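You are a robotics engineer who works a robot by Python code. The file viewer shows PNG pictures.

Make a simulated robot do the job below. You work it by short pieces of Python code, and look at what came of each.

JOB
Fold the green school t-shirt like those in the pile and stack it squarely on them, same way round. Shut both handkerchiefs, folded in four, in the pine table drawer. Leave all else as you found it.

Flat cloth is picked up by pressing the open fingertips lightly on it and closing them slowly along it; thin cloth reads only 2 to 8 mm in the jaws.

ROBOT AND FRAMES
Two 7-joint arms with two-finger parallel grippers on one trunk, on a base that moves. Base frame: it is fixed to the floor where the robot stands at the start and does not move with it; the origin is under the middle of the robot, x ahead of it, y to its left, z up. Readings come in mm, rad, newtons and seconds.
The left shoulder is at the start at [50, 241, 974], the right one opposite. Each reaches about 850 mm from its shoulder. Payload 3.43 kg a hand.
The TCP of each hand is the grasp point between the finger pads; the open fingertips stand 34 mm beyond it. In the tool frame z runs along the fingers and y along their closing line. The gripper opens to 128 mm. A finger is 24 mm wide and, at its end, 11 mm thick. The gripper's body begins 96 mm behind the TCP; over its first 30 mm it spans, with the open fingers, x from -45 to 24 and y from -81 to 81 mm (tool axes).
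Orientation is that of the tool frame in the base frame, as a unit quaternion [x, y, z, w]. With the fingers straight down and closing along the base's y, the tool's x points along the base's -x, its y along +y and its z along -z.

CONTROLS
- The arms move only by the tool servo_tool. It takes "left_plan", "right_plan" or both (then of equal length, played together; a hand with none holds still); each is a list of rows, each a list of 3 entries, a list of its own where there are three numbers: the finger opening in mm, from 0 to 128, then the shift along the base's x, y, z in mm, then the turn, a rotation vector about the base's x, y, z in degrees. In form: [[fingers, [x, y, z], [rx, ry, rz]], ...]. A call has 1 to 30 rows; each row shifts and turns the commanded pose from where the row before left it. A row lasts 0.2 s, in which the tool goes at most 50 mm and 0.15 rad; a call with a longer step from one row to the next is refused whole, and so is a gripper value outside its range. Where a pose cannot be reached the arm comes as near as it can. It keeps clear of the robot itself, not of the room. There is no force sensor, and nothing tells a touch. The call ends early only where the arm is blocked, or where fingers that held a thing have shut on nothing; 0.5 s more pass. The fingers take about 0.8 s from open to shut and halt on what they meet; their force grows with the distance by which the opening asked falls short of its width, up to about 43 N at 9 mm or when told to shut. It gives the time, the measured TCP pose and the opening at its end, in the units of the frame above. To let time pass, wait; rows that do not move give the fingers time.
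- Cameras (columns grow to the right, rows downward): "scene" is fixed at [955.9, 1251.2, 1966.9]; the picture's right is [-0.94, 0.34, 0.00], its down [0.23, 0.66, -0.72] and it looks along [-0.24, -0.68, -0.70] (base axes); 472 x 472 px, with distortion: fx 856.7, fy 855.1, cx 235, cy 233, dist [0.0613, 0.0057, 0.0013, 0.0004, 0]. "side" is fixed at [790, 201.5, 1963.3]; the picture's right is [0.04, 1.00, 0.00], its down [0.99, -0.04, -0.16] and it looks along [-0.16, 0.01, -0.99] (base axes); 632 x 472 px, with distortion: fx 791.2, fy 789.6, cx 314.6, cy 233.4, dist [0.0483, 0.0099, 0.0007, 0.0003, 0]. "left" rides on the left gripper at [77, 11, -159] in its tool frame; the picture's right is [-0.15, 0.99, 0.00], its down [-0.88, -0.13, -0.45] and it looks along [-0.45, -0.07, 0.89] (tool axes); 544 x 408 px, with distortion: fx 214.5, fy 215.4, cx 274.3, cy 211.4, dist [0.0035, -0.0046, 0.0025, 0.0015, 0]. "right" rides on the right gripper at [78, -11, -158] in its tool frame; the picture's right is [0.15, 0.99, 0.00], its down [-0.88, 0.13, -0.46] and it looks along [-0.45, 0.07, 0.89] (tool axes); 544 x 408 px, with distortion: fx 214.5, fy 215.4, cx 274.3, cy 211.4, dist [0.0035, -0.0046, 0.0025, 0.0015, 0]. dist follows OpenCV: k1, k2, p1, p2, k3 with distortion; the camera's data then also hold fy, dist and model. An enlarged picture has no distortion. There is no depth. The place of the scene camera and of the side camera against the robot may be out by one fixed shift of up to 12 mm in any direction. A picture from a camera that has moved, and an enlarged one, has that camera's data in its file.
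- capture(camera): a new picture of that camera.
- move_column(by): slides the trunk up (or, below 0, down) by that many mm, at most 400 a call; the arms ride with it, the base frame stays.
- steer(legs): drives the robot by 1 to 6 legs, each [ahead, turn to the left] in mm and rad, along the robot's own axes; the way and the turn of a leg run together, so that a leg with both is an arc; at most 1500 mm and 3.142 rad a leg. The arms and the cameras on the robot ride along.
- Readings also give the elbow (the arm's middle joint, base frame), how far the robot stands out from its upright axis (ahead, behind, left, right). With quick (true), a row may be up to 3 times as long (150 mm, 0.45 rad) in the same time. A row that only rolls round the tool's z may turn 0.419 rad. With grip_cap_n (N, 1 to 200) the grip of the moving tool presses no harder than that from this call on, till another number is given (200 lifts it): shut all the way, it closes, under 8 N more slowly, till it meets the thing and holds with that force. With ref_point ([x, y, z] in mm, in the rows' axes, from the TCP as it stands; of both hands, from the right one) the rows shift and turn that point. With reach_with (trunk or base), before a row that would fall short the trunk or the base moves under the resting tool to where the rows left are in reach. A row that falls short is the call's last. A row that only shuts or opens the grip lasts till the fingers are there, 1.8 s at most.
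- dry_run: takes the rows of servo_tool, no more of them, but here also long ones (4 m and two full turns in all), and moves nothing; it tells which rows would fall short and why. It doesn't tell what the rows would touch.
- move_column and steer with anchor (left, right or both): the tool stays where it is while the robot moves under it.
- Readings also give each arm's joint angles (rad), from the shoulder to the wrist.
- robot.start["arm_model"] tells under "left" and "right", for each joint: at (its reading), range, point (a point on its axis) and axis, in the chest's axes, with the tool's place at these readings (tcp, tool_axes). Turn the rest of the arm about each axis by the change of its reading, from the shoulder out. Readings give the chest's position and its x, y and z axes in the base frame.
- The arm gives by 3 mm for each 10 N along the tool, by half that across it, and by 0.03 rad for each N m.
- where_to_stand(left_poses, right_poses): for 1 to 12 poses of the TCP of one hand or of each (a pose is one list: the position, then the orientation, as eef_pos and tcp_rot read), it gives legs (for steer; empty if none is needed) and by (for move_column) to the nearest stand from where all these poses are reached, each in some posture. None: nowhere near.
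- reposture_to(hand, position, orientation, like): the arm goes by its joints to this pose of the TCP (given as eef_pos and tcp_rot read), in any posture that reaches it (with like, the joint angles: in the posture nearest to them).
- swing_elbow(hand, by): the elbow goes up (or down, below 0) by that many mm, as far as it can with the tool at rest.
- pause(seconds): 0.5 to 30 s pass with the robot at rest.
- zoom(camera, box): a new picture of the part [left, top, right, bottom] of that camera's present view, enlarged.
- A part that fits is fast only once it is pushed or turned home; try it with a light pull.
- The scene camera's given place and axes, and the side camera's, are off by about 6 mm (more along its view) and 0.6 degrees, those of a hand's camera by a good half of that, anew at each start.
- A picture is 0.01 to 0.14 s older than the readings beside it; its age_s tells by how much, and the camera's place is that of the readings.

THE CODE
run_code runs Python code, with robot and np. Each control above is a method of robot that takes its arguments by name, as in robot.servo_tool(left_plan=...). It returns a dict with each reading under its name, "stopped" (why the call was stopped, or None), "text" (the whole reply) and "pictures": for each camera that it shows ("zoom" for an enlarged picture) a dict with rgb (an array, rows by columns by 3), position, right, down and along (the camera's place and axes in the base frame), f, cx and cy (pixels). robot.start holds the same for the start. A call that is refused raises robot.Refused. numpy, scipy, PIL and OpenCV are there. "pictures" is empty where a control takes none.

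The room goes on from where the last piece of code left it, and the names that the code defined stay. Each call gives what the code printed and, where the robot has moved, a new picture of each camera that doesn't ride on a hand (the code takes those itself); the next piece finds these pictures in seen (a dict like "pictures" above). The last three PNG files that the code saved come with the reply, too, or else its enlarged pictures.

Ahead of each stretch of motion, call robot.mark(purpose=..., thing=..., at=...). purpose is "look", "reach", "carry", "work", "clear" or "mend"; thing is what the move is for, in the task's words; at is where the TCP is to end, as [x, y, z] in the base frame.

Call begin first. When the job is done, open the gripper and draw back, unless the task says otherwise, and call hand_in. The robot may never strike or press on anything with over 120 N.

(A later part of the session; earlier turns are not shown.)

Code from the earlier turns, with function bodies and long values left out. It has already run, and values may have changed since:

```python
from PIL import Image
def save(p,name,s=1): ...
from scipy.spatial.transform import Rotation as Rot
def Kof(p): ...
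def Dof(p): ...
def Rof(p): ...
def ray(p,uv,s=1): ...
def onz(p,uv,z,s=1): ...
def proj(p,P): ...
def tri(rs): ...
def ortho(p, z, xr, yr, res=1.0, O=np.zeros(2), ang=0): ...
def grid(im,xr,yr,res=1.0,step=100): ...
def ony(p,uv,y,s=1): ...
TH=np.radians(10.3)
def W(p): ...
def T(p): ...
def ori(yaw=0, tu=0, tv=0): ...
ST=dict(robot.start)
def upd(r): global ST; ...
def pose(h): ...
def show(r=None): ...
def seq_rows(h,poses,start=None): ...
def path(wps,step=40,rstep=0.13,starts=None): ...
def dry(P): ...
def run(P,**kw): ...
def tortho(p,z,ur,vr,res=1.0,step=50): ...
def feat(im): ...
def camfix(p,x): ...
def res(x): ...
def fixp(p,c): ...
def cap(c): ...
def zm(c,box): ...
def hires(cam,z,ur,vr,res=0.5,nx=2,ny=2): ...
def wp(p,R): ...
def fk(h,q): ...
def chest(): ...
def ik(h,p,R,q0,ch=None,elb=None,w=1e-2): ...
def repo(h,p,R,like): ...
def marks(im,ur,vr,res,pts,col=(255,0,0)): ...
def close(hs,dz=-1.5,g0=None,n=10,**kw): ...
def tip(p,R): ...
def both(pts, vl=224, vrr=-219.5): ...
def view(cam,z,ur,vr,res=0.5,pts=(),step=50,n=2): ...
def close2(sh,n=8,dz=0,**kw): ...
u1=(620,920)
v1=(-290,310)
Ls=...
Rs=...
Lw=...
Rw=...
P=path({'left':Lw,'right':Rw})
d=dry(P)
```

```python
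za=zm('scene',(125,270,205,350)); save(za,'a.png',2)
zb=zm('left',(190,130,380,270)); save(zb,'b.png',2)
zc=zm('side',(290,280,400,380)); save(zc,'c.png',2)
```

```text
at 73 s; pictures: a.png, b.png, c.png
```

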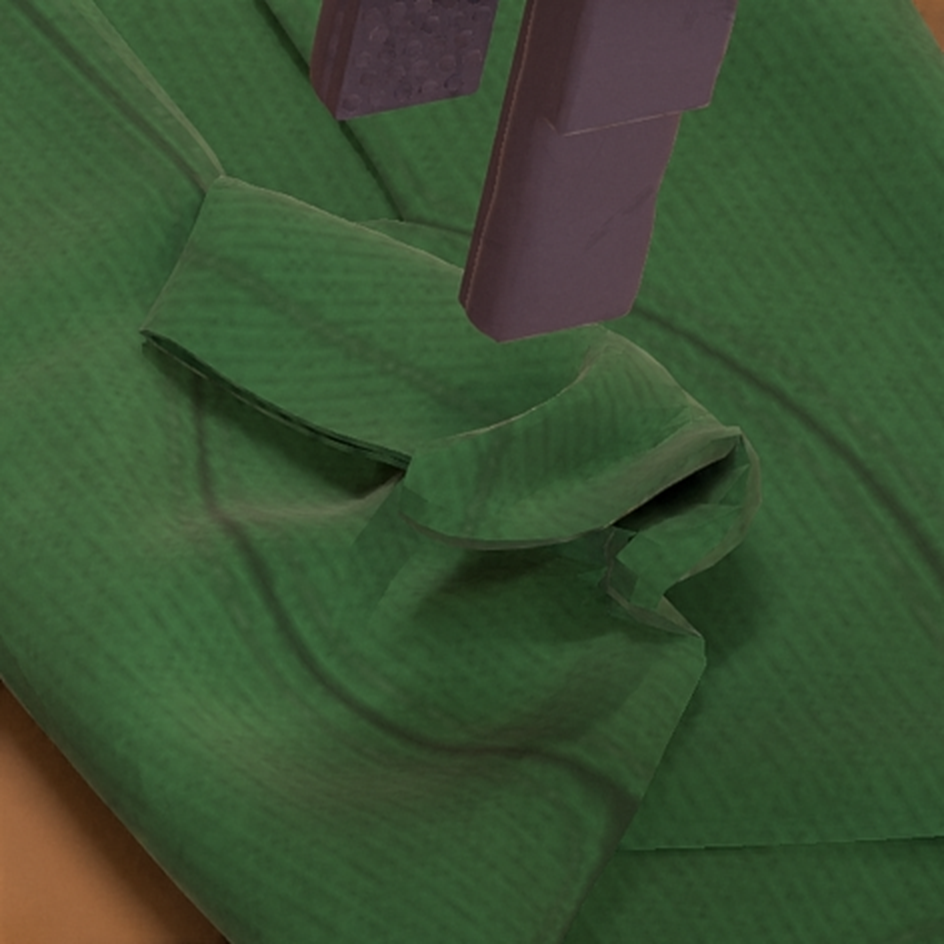

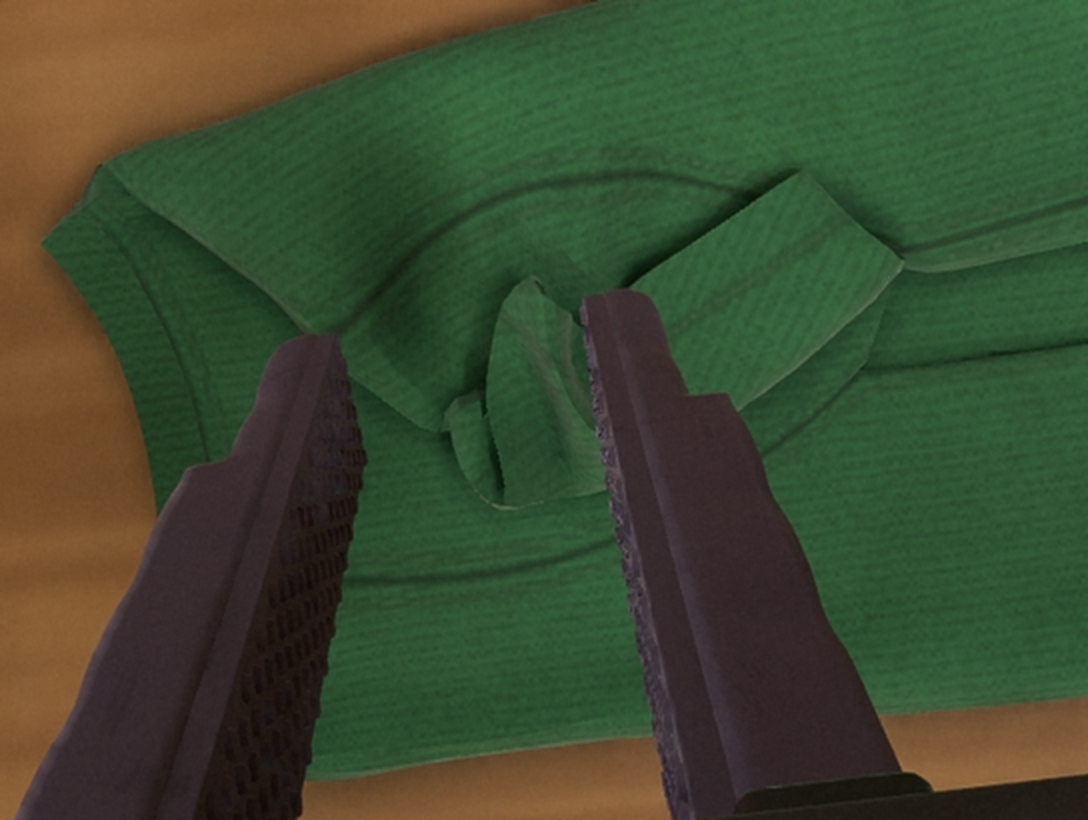

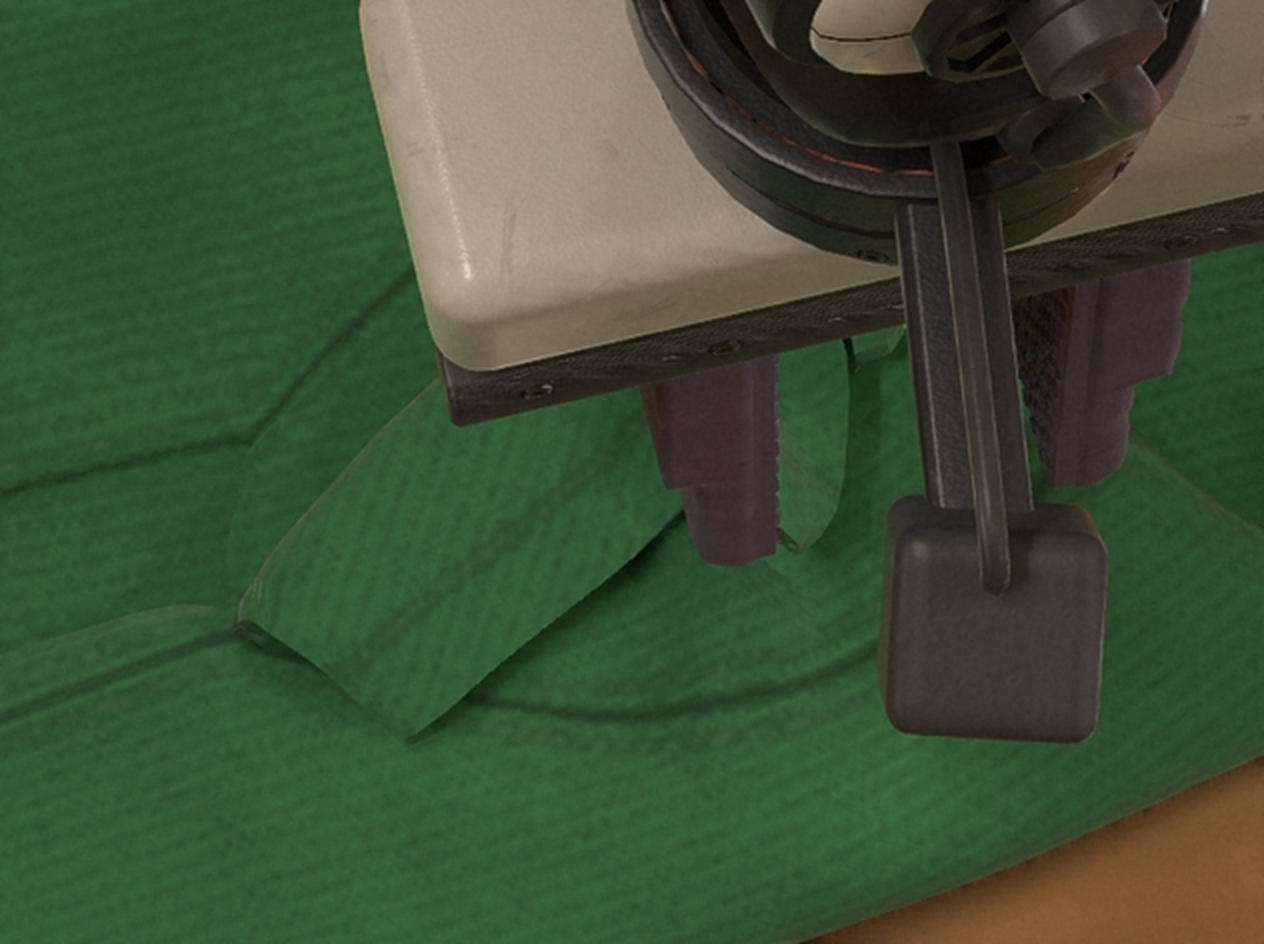

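```python
for nm,a,b,c in [('tip',(403,490),(532,280),(797,550)),('cuff low',(143,335),(802,172),(410,742)),('armpit',(220,178),(903,262),(238,625)),('armhole top',(635,805),(335,335),None),('kink',(703,640),(447,428),None),('lump far',(740,430),(503,505),None),('cuff mid',(410,462),(625,290),None),('collar tip',None,None,None)]:
    if a is None: continue
    rs=[ray(za,a,2),ray(zb,b,2)]+([ray(zc,c,2)] if c else [])
    X,e=tri(rs); print(nm,T(X),np.array(e))
```

```text
tip [785.1 138.5 814.3] [0.8 3.1 2.9]
cuff low [799.5  74.3 793.5] [1.  2.8 2.2]
armpit [776.1  52.8 795.4] [1.6 3.7 2.6]
armhole top [776.2 191.  790.4] [2.6 2.6]
kink [751.1 167.4 789.4] [1.1 1.1]
lump far [736.9 154.9 817. ] [0.8 0.8]
cuff mid [778.1 121.3 799.5] [2. 2.]
at 73 s; pictures: none, as the robot has not moved
```

```python
Ls=[((800,140,840),5,24,30),((810,135,792),0,24,25),((770,135,790),-3,24,14),((720,134,790),-3,24,14),((682,133,790),0,24,14),((690,110,860),0,30,30)]
Lw=[(tip(p,ori(-180,l)),ori(-180,l),g,s) for p,l,g,s in Ls]
Rs=[((745,-216,870),75,20),((735,-218,868),60,15),((725,-220,866),45,12),((715,-222,864),30,9),((705,-224,862),15,6),((700,-224,860),0,4)]
Rw=[(tip(p,ori(y,l)),ori(y,l),32,30) for p,y,l in Rs]
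P=path({'left':Lw,'right':Rw}); d=dry(P)
robot.mark(purpose='mend',thing='green school t-shirt, smooth the sleeve',at=W(Lw[-2][0]).tolist())
if 'every row' in d['text']:
    r=run(P); show(r)
    za=zm('scene',(125,260,245,380)); save(za,'a.png',2)
    zb=zm('left',(130,20,400,240)); save(zb,'b.png',2)
```

```text
19 rows: every row is in reach
left uvz [689.3 109.7 893.9] z_tool [0.01, 0.0, -1.0] y_tool [0.0, -1.0, -0.0] grip 31.2 q [1.223, 0.723, -1.34, 2.302, 1.365, -1.74, -1.609] elb [ 657.   405.1 1084. ]
right uvz [ 698.6 -224.   894.5] z_tool [0.07, 0.0, -1.0] y_tool [0.01, 1.0, 0.0] grip 30.6 q [1.007, 0.929, -1.098, 2.382, 1.276, -1.791, 1.34] elb [ 598.3 -505.1 1064. ]
t 77.7 base [376.5 -28.8] 10.6 chest [373.4, 40.5, 1163.3] [-335.0, 66.0]
at 78 s; pictures: scene, side, a.png, b.png
```

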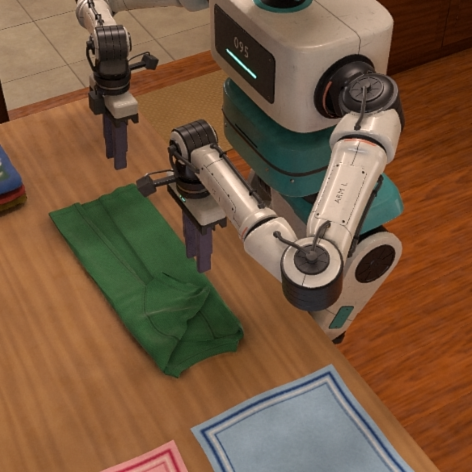

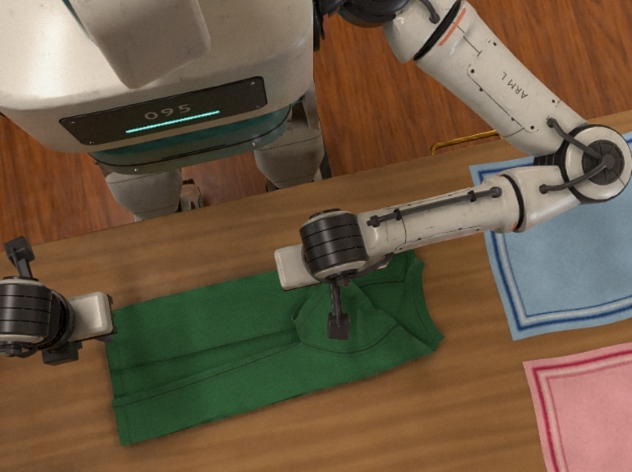

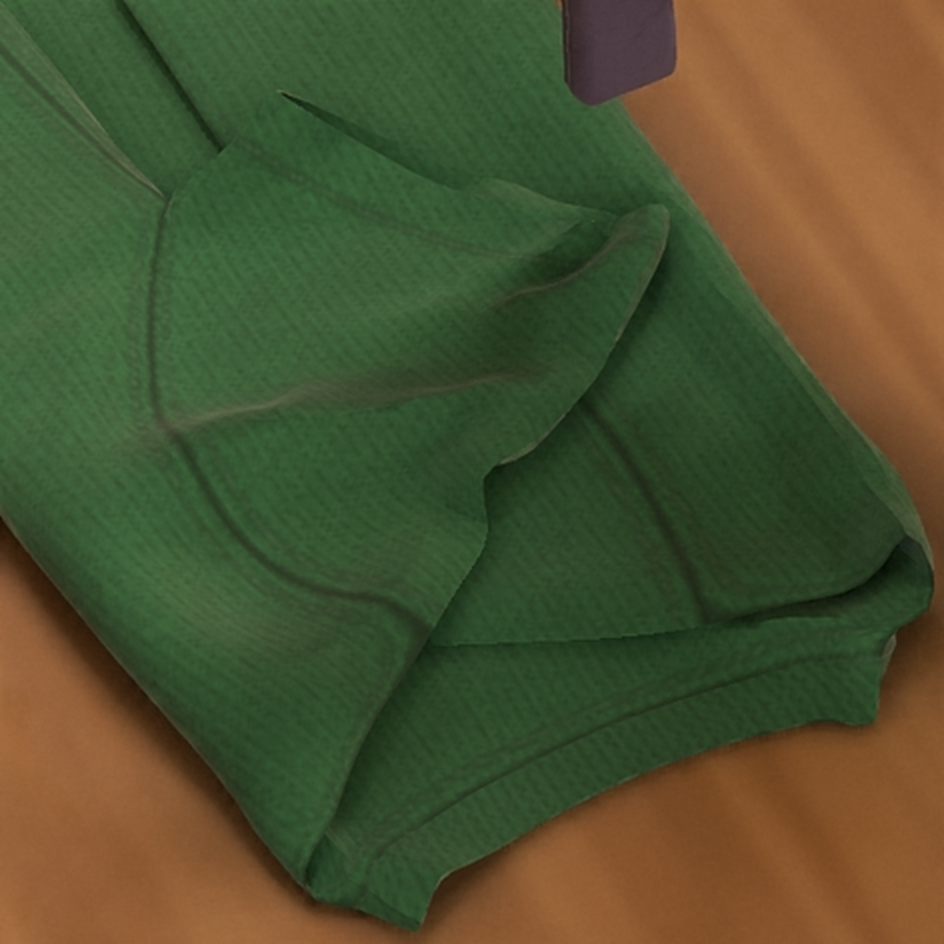

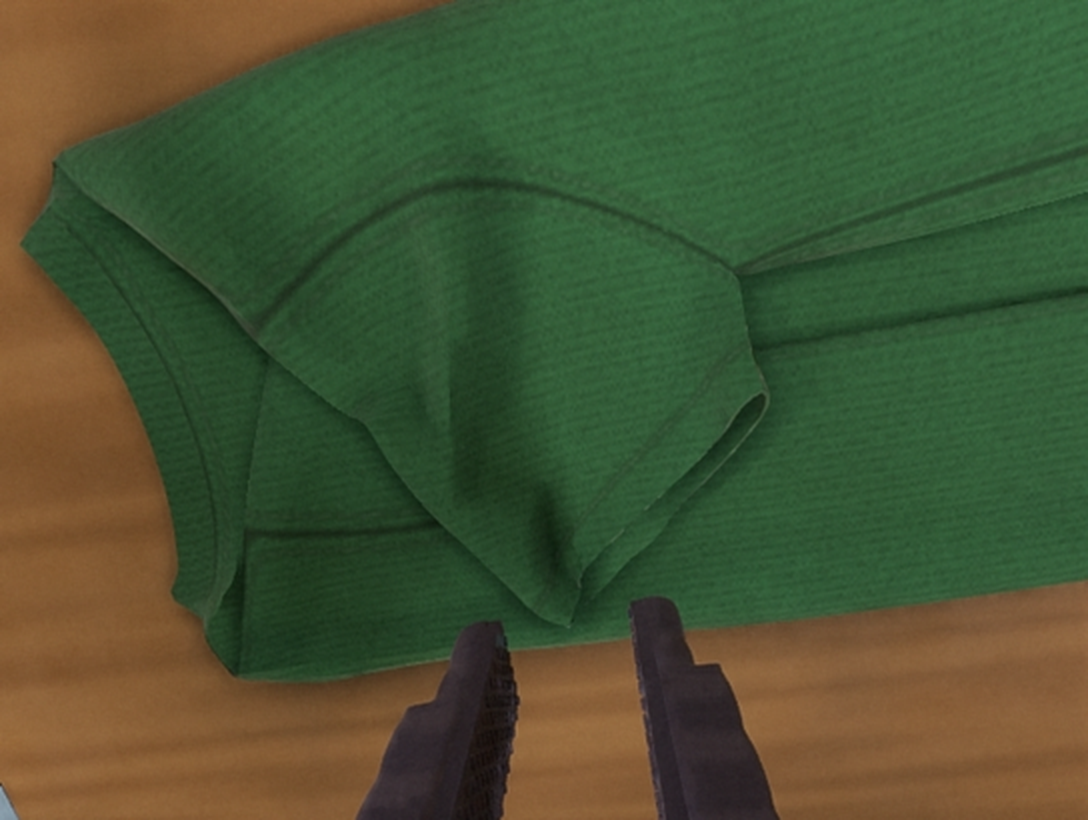

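```python
Image.fromarray(np.vstack([view('side',782,u1,v1),view('scene',782,u1,v1)])).save('a.png')
Image.fromarray(view('right',780,(620,900),(-320,-140),0.3)).save('b.png')
def ch_at(u,v,hd,z=None):
    A=Rot.from_euler('z',TH+np.radians(hd)).as_matrix(); c=W((u,v,z or ST['chest position'][2])); return c,A
def best(h,p,R,ch):
    out=[]
    for q0 in ([1.3,0.2,-1.3,1.2,1.2,-1.6,0],[1.3,-0.2,-1.3,1.2,1.2,-1.6,-2.0],[1.3,-0.2,-1.3,1.2,1.2,-1.6,1.5]):
        q,e,el=ik(h,p,R,np.array(q0),ch); out.append((round(e,1),np.round(q,2).tolist(),el))
    return min(out,key=lambda t:(t[0],abs(t[1][6])))
for hd in (-10,-15,-20):
    ch=ch_at(375,-27,hd); print('hd',hd)
    print(' L',best('left',tip((838,-228,772),ori(-180,0)),ori(-180,0),ch)); print(' R',best('right',tip((680,-228,772),ori(0)),ori(0),ch))
    print(' L',best('left',tip((838,-100,980),ori(-180,0)),ori(-180,0),ch)); print(' R',best('right',tip((680,-100,980),ori(0)),ori(0),ch))
    print(' L',best('left',tip((838,0,990),ori(-180,0)),ori(-180,0),ch)); print(' R',best('right',tip((680,0,990),ori(0)),ori(0),ch))
for hd in (15,20,25,30):
    ch=ch_at(375,-27,hd); print('hd',hd)
    print(' L',best('left',tip((838,0,990),ori(-180,0)),ori(-180,0),ch)); print(' R',best('right',tip((680,0,990),ori(0)),ori(0),ch))
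    print(' L',best('left',tip((830,235,800),ori(-180,0)),ori(-180,0),ch)); print(' R',best('right',tip((675,235,800),ori(0)),ori(0),ch))
```

```text
hd -10
 L (np.float64(0.0), [1.29, -0.29, -1.54, 0.76, 1.3, -1.45, -1.9], array([ 723. ,   46.8, 1082.8]))
 R (np.float64(0.0), [0.89, 0.72, -1.26, 2.15, 1.06, -1.7, 1.15], array([ 541.9, -493.4, 1013. ]))
 L (np.float64(0.0), [1.53, 0.16, -1.24, 1.43, 1.48, -1.89, -1.72], array([ 775.9,  179.3, 1157.7]))
 R (np.float64(0.0), [1.54, 0.26, -1.24, 2.03, 1.69, -1.87, 1.61], array([ 671.6, -386.5, 1159.3]))
 L (np.float64(0.0), [1.49, 0.46, -1.16, 1.69, 1.54, -1.95, -1.75], array([ 768.7,  270.6, 1148.8]))
 R (np.float64(0.0), [1.53, -0.08, -1.23, 1.78, 1.6, -1.92, 1.69], array([ 692.8, -282.2, 1157.3]))
hd -15
 L (np.float64(0.0), [1.3, -0.13, -1.55, 0.94, 1.32, -1.46, -1.79], array([ 753.1,   57.7, 1081.4]))
 R (np.float64(0.0), [0.6, 0.47, -0.92, 2.08, 0.83, -1.98, 0.9], array([ 493.1, -438.1,  935.8]))
 L (np.float64(0.0), [1.51, 0.28, -1.22, 1.54, 1.5, -1.91, -1.65], array([ 795.9,  181.3, 1152.6]))
 R (np.float64(0.0), [1.58, 0.18, -1.29, 1.96, 1.69, -1.83, 1.53], array([ 649.2, -388.3, 1170.6]))
 L (np.float64(0.0), [1.47, 0.58, -1.13, 1.79, 1.57, -1.97, -1.69], array([ 785.4,  272.3, 1143.9]))
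 R (np.float64(0.0), [1.51, -0.18, -1.22, 1.71, 1.56, -1.94, 1.61], array([ 671.3, -280.8, 1153.1]))
hd -20
 L (np.float64(0.0), [1.3, 0.01, -1.56, 1.09, 1.33, -1.46, -1.7], array([ 779.8,   64.3, 1081.3]))
 R (np.float64(0.0), [0.65, 0.38, -0.97, 2.0, 0.81, -1.98, 0.84], array([ 481.8, -427.6,  936. ]))
 L (np.float64(0.0), [1.49, 0.41, -1.19, 1.64, 1.52, -1.92, -1.58], array([ 814.7,  181.7, 1147.5]))
 R (np.float64(0.0), [1.51, 0.07, -1.23, 1.89, 1.61, -1.91, 1.47], array([ 630.4, -379. , 1149.9]))
 L (np.float64(0.0), [1.44, 0.7, -1.09, 1.88, 1.6, -1.98, -1.63], array([ 800.6,  273.5, 1140.9]))
 R (np.float64(0.0), [1.5, -0.26, -1.21, 1.64, 1.53, -1.95, 1.53], array([ 649.8, -278.2, 1150.2]))
hd 15
 L (np.float64(0.0), [1.59, -0.15, -1.26, 1.15, 1.46, -1.86, -2.12], array([ 670.9,  235.2, 1175.7]))
 R (np.float64(0.0), [1.64, 0.39, -1.29, 2.14, 1.79, -1.8, 2.04], array([ 794.6, -268.5, 1188.4]))
 L (np.float64(0.0), [1.31, 0.5, -1.48, 1.47, 1.34, -1.52, -2.43], array([ 590.4,  415.3, 1091.1]))
 R (np.float64(0.0), [1.57, -0.37, -1.9, 1.2, -1.44, 1.26, -1.33], array([ 724.4,  -48.3, 1157.9]))
hd 20
 L (np.float64(0.0), [1.61, -0.27, -1.26, 1.02, 1.44, -1.85, -2.21], array([ 649.6,  220.6, 1181.1]))
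 R (np.float64(0.0), [1.66, 0.49, -1.3, 2.21, 1.83, -1.77, 2.11], array([ 812.6, -261.7, 1194.3]))
 L (np.float64(0.0), [1.32, 0.36, -1.48, 1.36, 1.34, -1.52, -2.49], array([ 579.5,  399.9, 1090.5]))
 R (np.float64(0.0), [0.99, -0.27, -1.24, 1.3, 0.88, -1.82, 1.73], array([ 705. ,  -57.5, 1007.6]))
hd 25
 L (np.float64(1.2), [1.82, -0.37, -1.57, 0.89, 1.81, -1.64, -2.31], array([ 621.3,  209.1, 1232.3]))
 R (np.float64(0.0), [1.69, 0.59, -1.3, 2.28, 1.86, -1.75, 2.17], array([ 829.4, -253.7, 1199.4]))
 L (np.float64(0.0), [1.33, 0.22, -1.49, 1.24, 1.34, -1.52, -2.56], array([ 568.5,  381.9, 1090.4]))
 R (np.float64(0.0), [0.96, -0.17, -1.2, 1.4, 0.86, -1.86, 1.78], array([720. , -52.9, 996.1]))
hd 30
 L (np.float64(20.3), [1.83, -0.37, -1.57, 0.97, 1.82, -1.55, -2.31], array([ 599. ,  229.2, 1235.9]))
 R (np.float64(0.0), [1.71, 0.69, -1.31, 2.35, 1.9, -1.74, 2.23], array([ 845.1, -244.8, 1203.4]))
 L (np.float64(0.0), [1.33, 0.08, -1.49, 1.1, 1.33, -1.52, -2.64], array([ 557.8,  360.7, 1091.1]))
 R (np.float64(0.0), [0.92, -0.08, -1.15, 1.49, 0.84, -1.9, 1.83], array([733.4, -47.3, 984.7]))
at 78 s; pictures: a.png, b.png
```

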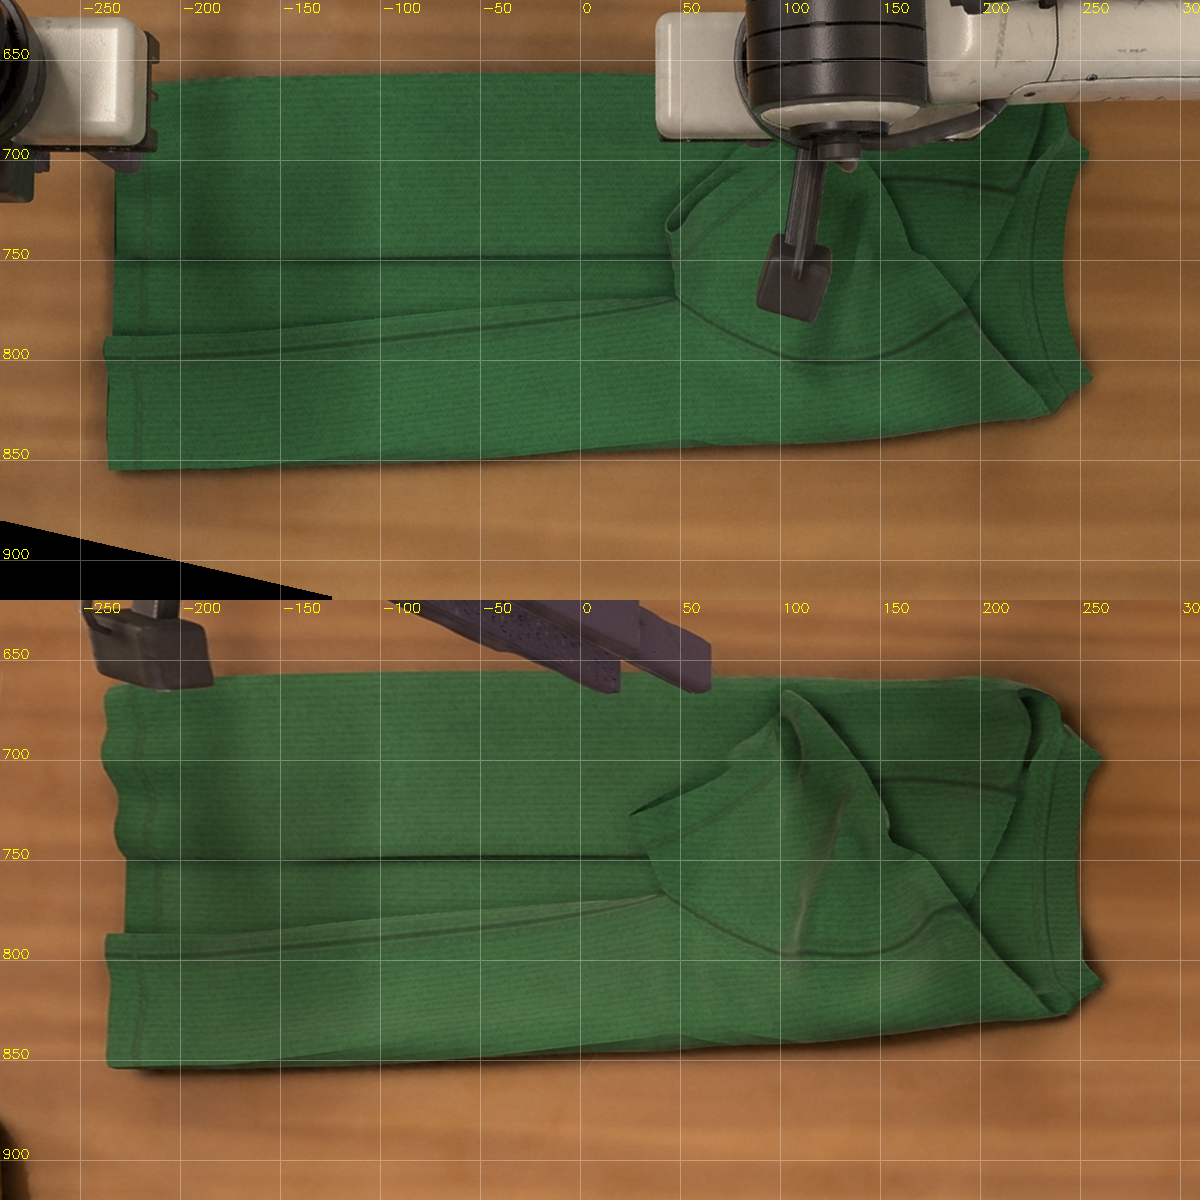

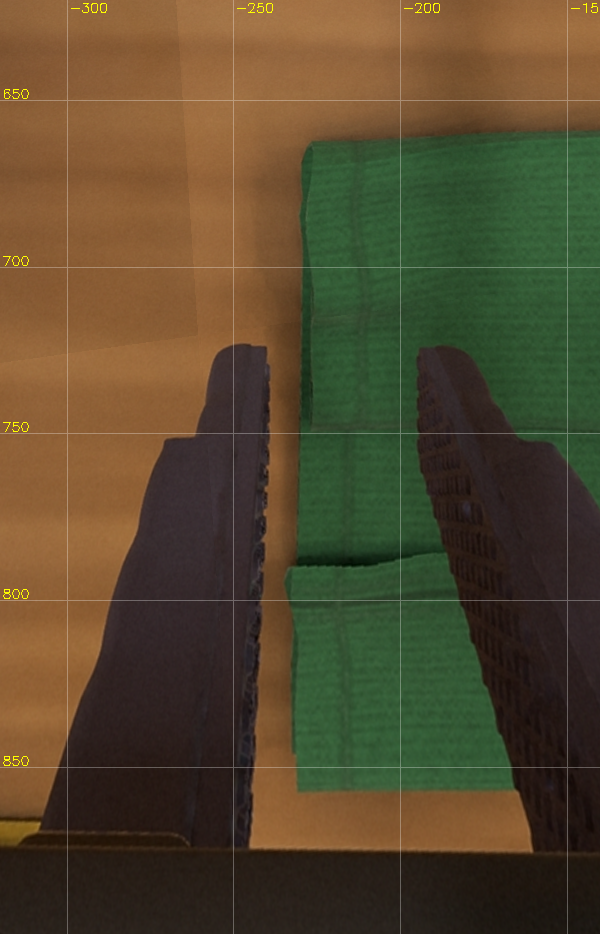

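```python
za=zm('side',(90,110,340,240)); zb=zm('scene',(260,200,410,350)); save(za,'a.png',2); save(zb,'b.png',2)
def emul(P,hd,du=0,dv=0):
    b=ST['robot x, y, heading']; c=T([b[0],b[1],0]); Q=Rot.from_euler('z',-hd,degrees=True)
    return {h:[(Q.apply(p-c-[du,dv,0])+c,Q*R,g) for p,R,g in P[h]] for h in P}
def dry_emul(wps,hd,du=0,dv=0,**kw):
    P=path(wps,starts={h:(np.array(wps[h][0][0]),wps[h][0][1],30) for h in wps},**kw); E=emul(P,hd,du,dv)
    A=path({h:[E[h][0]] for h in E}); n=len(A['left'] if 'left' in A else A['right'])
    print('approach rows',n,end='; '); return dry({h:A[h]+E[h] for h in E})
def cpair(pts,uL=834,uR=684,g=0):
    return {'left':[(tip((uL,v,z),ori(-180,l)),ori(-180,l),g) for v,z,l in pts],'right':[(tip((uR,v,z),ori(0,l)),ori(0,l),g) for v,z,l in pts]}
arc=lambda a,b,n:[(4-214*np.cos(t),773+24*t/np.pi+180*np.sin(t),0) for t in np.radians(np.linspace(a,b,n))]
dry_emul(cpair([(-222,850,0),(-222,772,0)]+arc(15,90,4)),-15)
dry_emul(cpair(arc(90,180,5)+[(245,800,0),(245,860,0)]),20)
```

```text
approach rows 7; 21 rows: every row is in reach
approach rows 8; 21 rows: every row is in reach
at 78 s; pictures: scene, side, a.png, b.png
```

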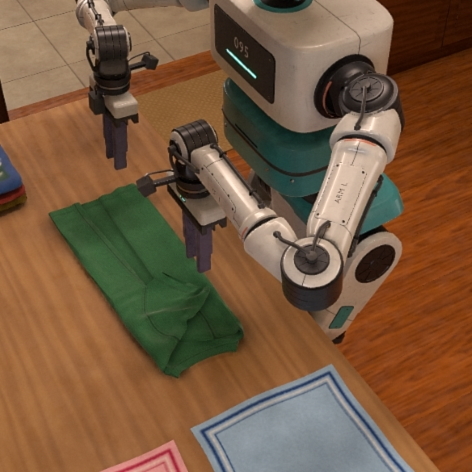

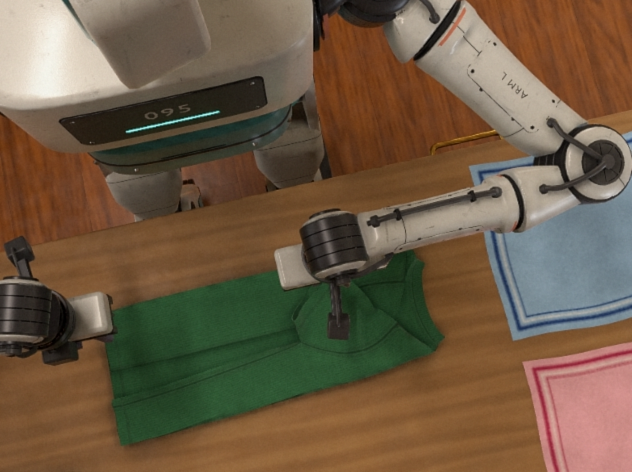

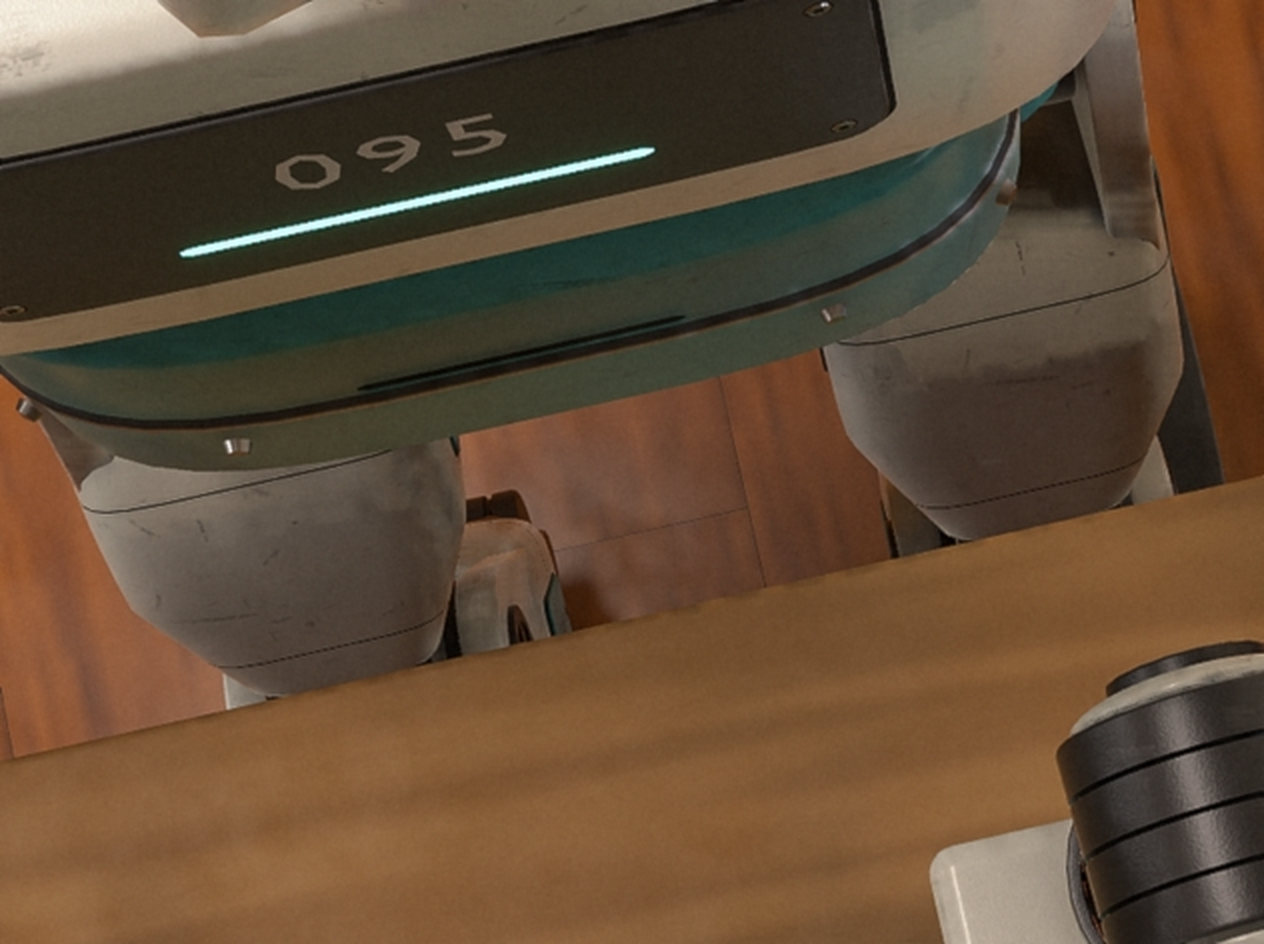

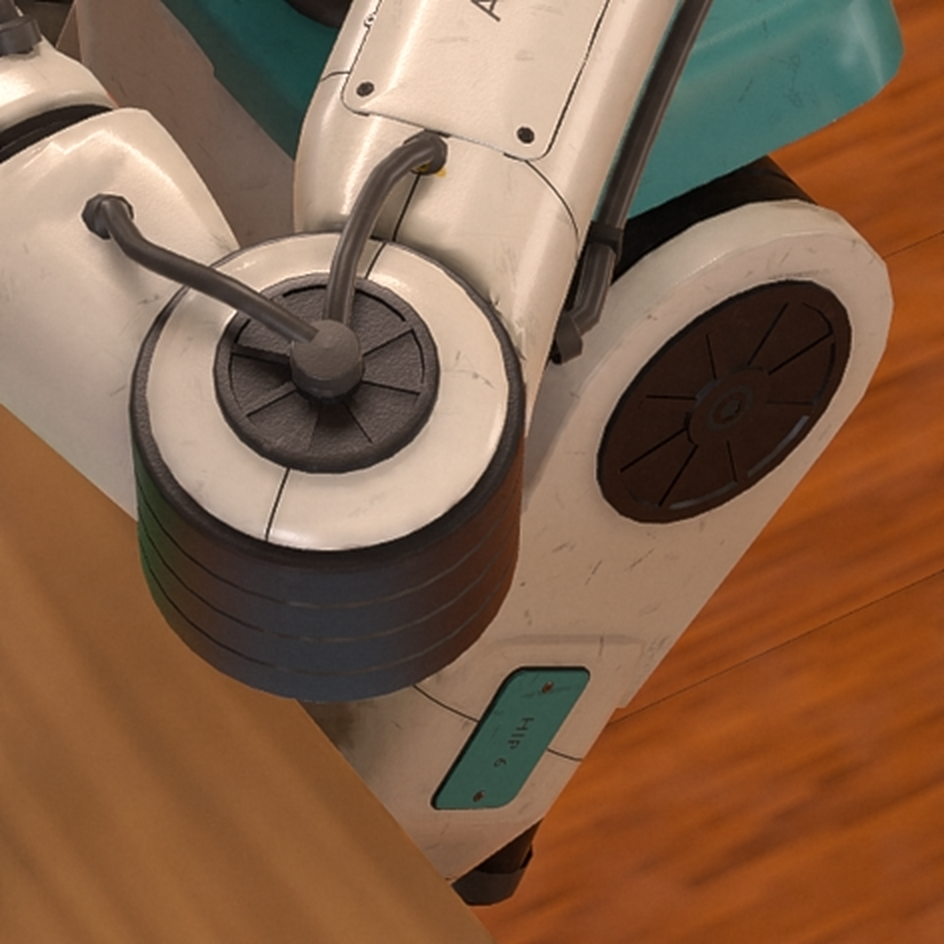

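```python
for nm,uv in [('upper seam outer',(1160,272)),('upper seam mid',(1000,312)),('lower seam outer',(1135,465)),('bulge outer',(1178,370))]:
    print(nm,[ (T(onz(za,uv,z,2))-[375,-27,0]).round().tolist() for z in (500,600,700)])
print('hip disc',T(ony(zb,(730,410),W((375-100,-27+215,0))[1],2))-[375,-27,0])
```

```text
upper seam outer [[11.0, 193.0, 500.0], [40.0, 186.0, 600.0], [69.0, 179.0, 700.0]]
upper seam mid [[13.0, 131.0, 500.0], [42.0, 128.0, 600.0], [71.0, 125.0, 700.0]]
lower seam outer [[82.0, 168.0, 500.0], [106.0, 162.0, 600.0], [130.0, 156.0, 700.0]]
bulge outer [[50.0, 191.0, 500.0], [76.0, 184.0, 600.0], [103.0, 177.0, 700.0]]
hip disc [-45.  205.  734.3]
at 78 s; pictures: none, as the robot has not moved
```

```python
robot.mark(purpose='reach',thing='green school t-shirt, hem corners',at=W((684,-222,805)).tolist())
r=upd(robot.steer(legs=[[0,float(np.radians(-15))]],anchor='right')); show(r)
P=path({'left':[(tip((800,-100,865),ori(-180)),ori(-180),32,40),(tip((834,-210,830),ori(-180)),None,32,35),(tip((834,-222,795),ori(-180)),None,32,20),(tip((834,-222,771.5),ori(-180)),None,32,8)],
        'right':[(tip((690,-224,850),ori(0)),ori(0),32,40),(tip((684,-221,825),ori(0)),None,32,35),(tip((684,-220,795),ori(0)),None,32,20),(tip((684,-220,771.5),ori(0)),None,32,8)]})
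d=dry(P)
if 'every row' in d['text'] and not r.get('stopped'):
    r=run(P); show(r)
    a=zm('right',(195,120,345,230)); b=zm('left',(195,120,345,230)); save(a,'a.png',1.5); save(b,'b.png',1.5)
```

```text
left uvz [714.3  22.9 893.7] z_tool [0.01, 0.0, -1.0] y_tool [-0.26, -0.96, -0.0] grip 31.2 q [1.222, 0.719, -1.342, 2.297, 1.365, -1.742, -1.616] elb [ 759.6  315.3 1083. ]
right uvz [ 698.1 -224.7  894.4] z_tool [0.07, -0.0, -1.0] y_tool [0.0, 1.0, -0.0] grip 30.6 q [1.103, 0.579, -1.192, 2.145, 1.227, -1.841, 1.171] elb [ 556.4 -484.3 1048. ]
t 80.8 base [374.6 -28.5] -4.6 chest [373.4, 40.6, 1163.3] [-335.0, 67.0]
13 rows: every row is in reach
left uvz [ 834.6 -222.1  807.8] z_tool [0.0, 0.0, -1.0] y_tool [0.0, -1.0, -0.0] grip 31.2 q [1.234, -0.115, -1.44, 0.986, 1.197, -1.527, -1.789] elb [ 750.7   64.8 1065. ]
right uvz [ 684.3 -220.   808.1] z_tool [0.0, 0.0, -1.0] y_tool [-0.0, 1.0, 0.0] grip 30.4 q [1.086, 0.604, -1.456, 2.056, 1.145, -1.604, 1.157] elb [ 547.4 -488.8 1041. ]
t 83.9 base [374.5 -28.5] -4.6 chest [372.8, 40.6, 1163.4] [-335.0, 67.0]
at 84 s; pictures: scene, side, a.png, b.png
```

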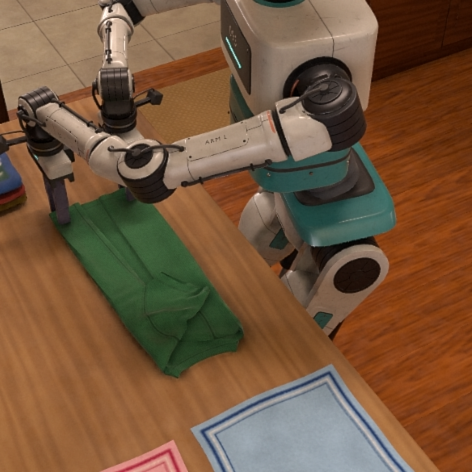

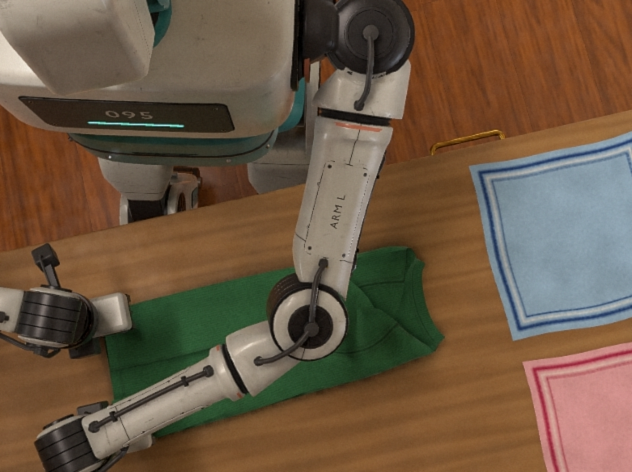

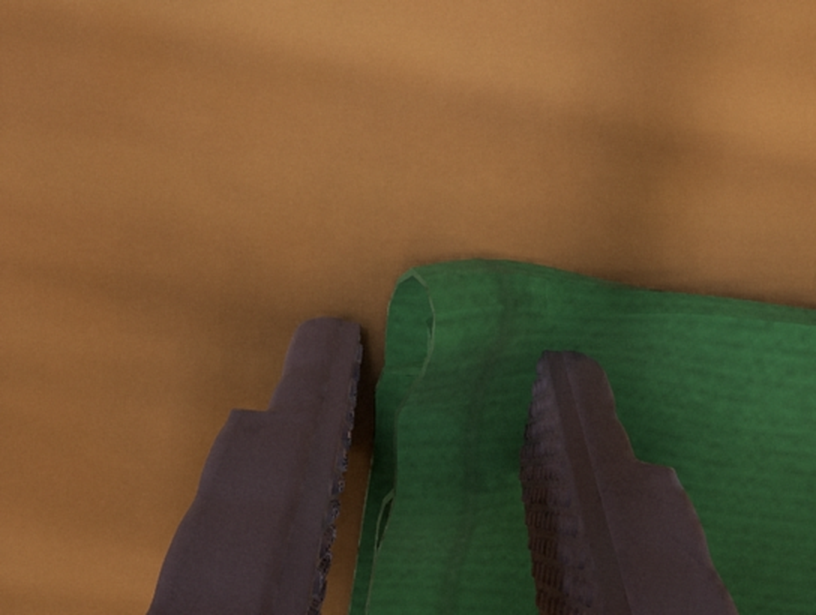

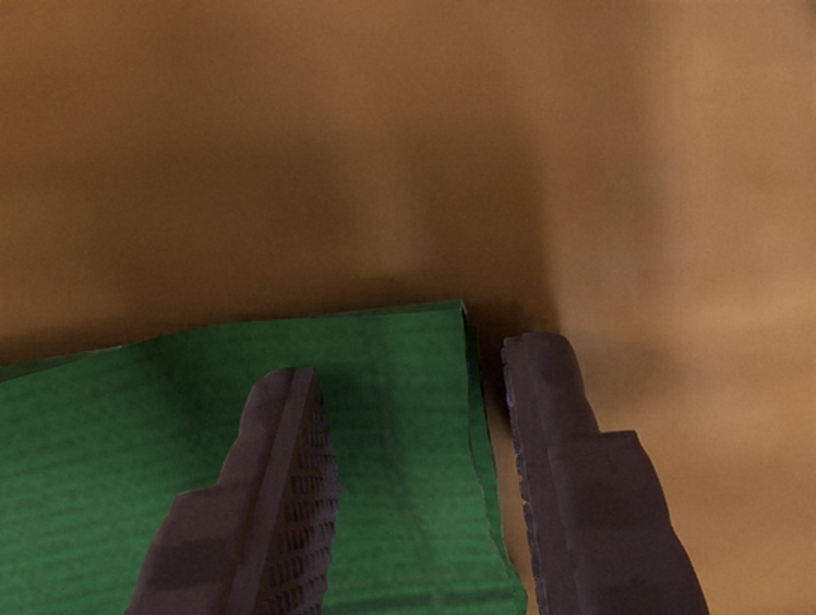

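```python
robot.mark(purpose='work',thing='green school t-shirt, pinch the hem',at=W((684,-210,805)).tolist())
r=close2({'left':(0,11,0),'right':(0,11,0)},dz=0); show(r)
a=zm('right',(195,120,345,230)); b=zm('left',(195,120,345,230)); save(a,'a.png',1.5); save(b,'b.png',1.5)
```

```text
left uvz [ 834.2 -212.2  807.8] z_tool [-0.0, -0.0, -1.0] y_tool [-0.0, -1.0, 0.0] grip 3.6 q [1.227, -0.07, -1.435, 1.049, 1.197, -1.531, -1.778] elb [ 755.2   78.2 1062. ]
right uvz [ 684.7 -209.6  808.1] z_tool [0.01, -0.0, -1.0] y_tool [-0.0, 1.0, -0.0] grip 3.6 q [1.084, 0.572, -1.459, 2.053, 1.133, -1.614, 1.183] elb [ 554.  -480.8 1038. ]
t 86.0 base [374.6 -28.5] -4.6 chest [372.6, 40.4, 1163.2] [-335.0, 67.0]
at 86 s; pictures: scene, side, a.png, b.png
```

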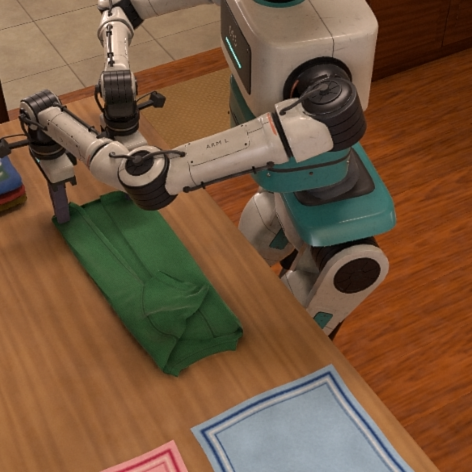

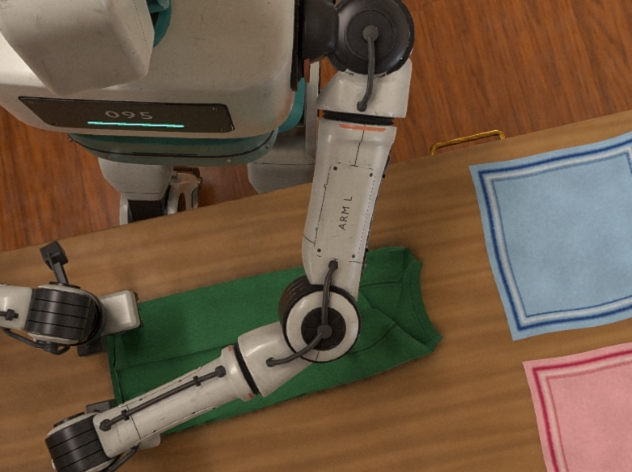

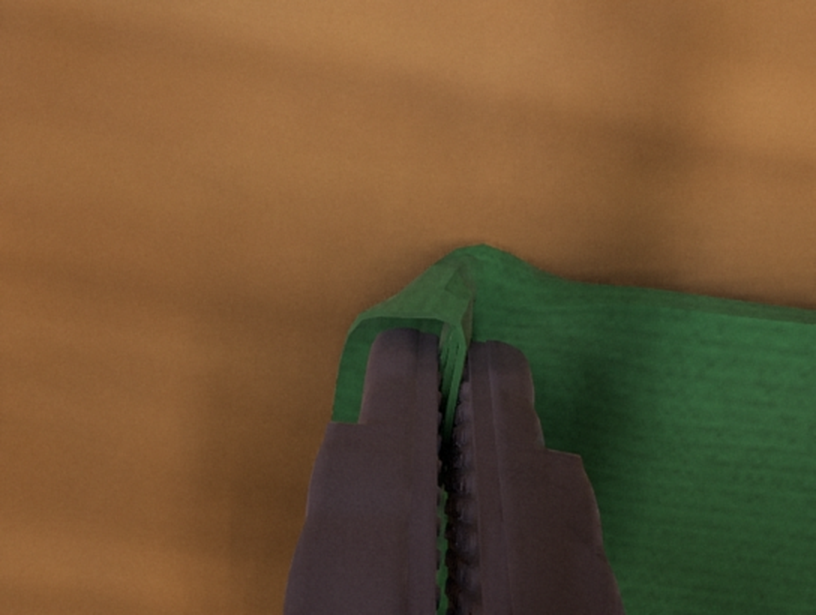

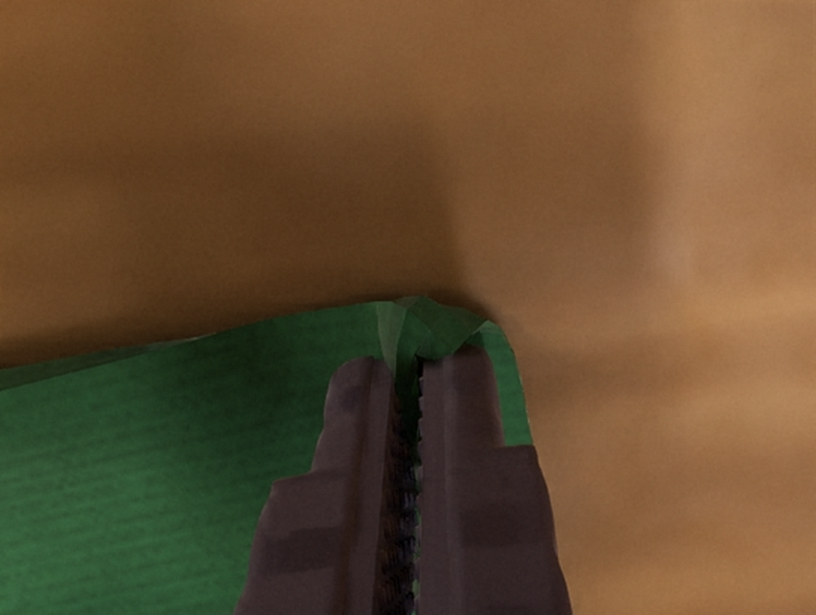

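```python
robot.mark(purpose='work',thing='green school t-shirt, fold the hem up to the shoulders',at=W((684,218,830)).tolist())
P=path(cpair([(-208,790,0),(-198,830,0),(-180,865,0)]),step=25)
r=run(P); show(r)
a=zm('right',(175,100,365,250)); b=zm('left',(175,100,365,250)); save(a,'a.png',1.5); save(b,'b.png',1.5); save(zm('scene',(20,130,180,290)),'c.png',2)
```

```text
left uvz [ 834.6 -177.9  896.7] z_tool [-0.0, 0.0, -1.0] y_tool [0.0, -1.0, -0.0] grip 3.6 q [1.354, 0.068, -1.361, 1.293, 1.311, -1.696, -1.691] elb [ 779.2  115.4 1101. ]
right uvz [ 683.3 -179.9  896.9] z_tool [-0.01, 0.0, -1.0] y_tool [0.01, 1.0, 0.0] grip 3.6 q [1.297, 0.471, -1.398, 2.096, 1.389, -1.731, 1.333] elb [ 594.8 -462.8 1089. ]
t 87.6 base [374.6 -28.5] -4.6 chest [373.4, 40.4, 1163.1] [-335.0, 67.0]
at 88 s; pictures: scene, side, a.png, b.png, c.png
```

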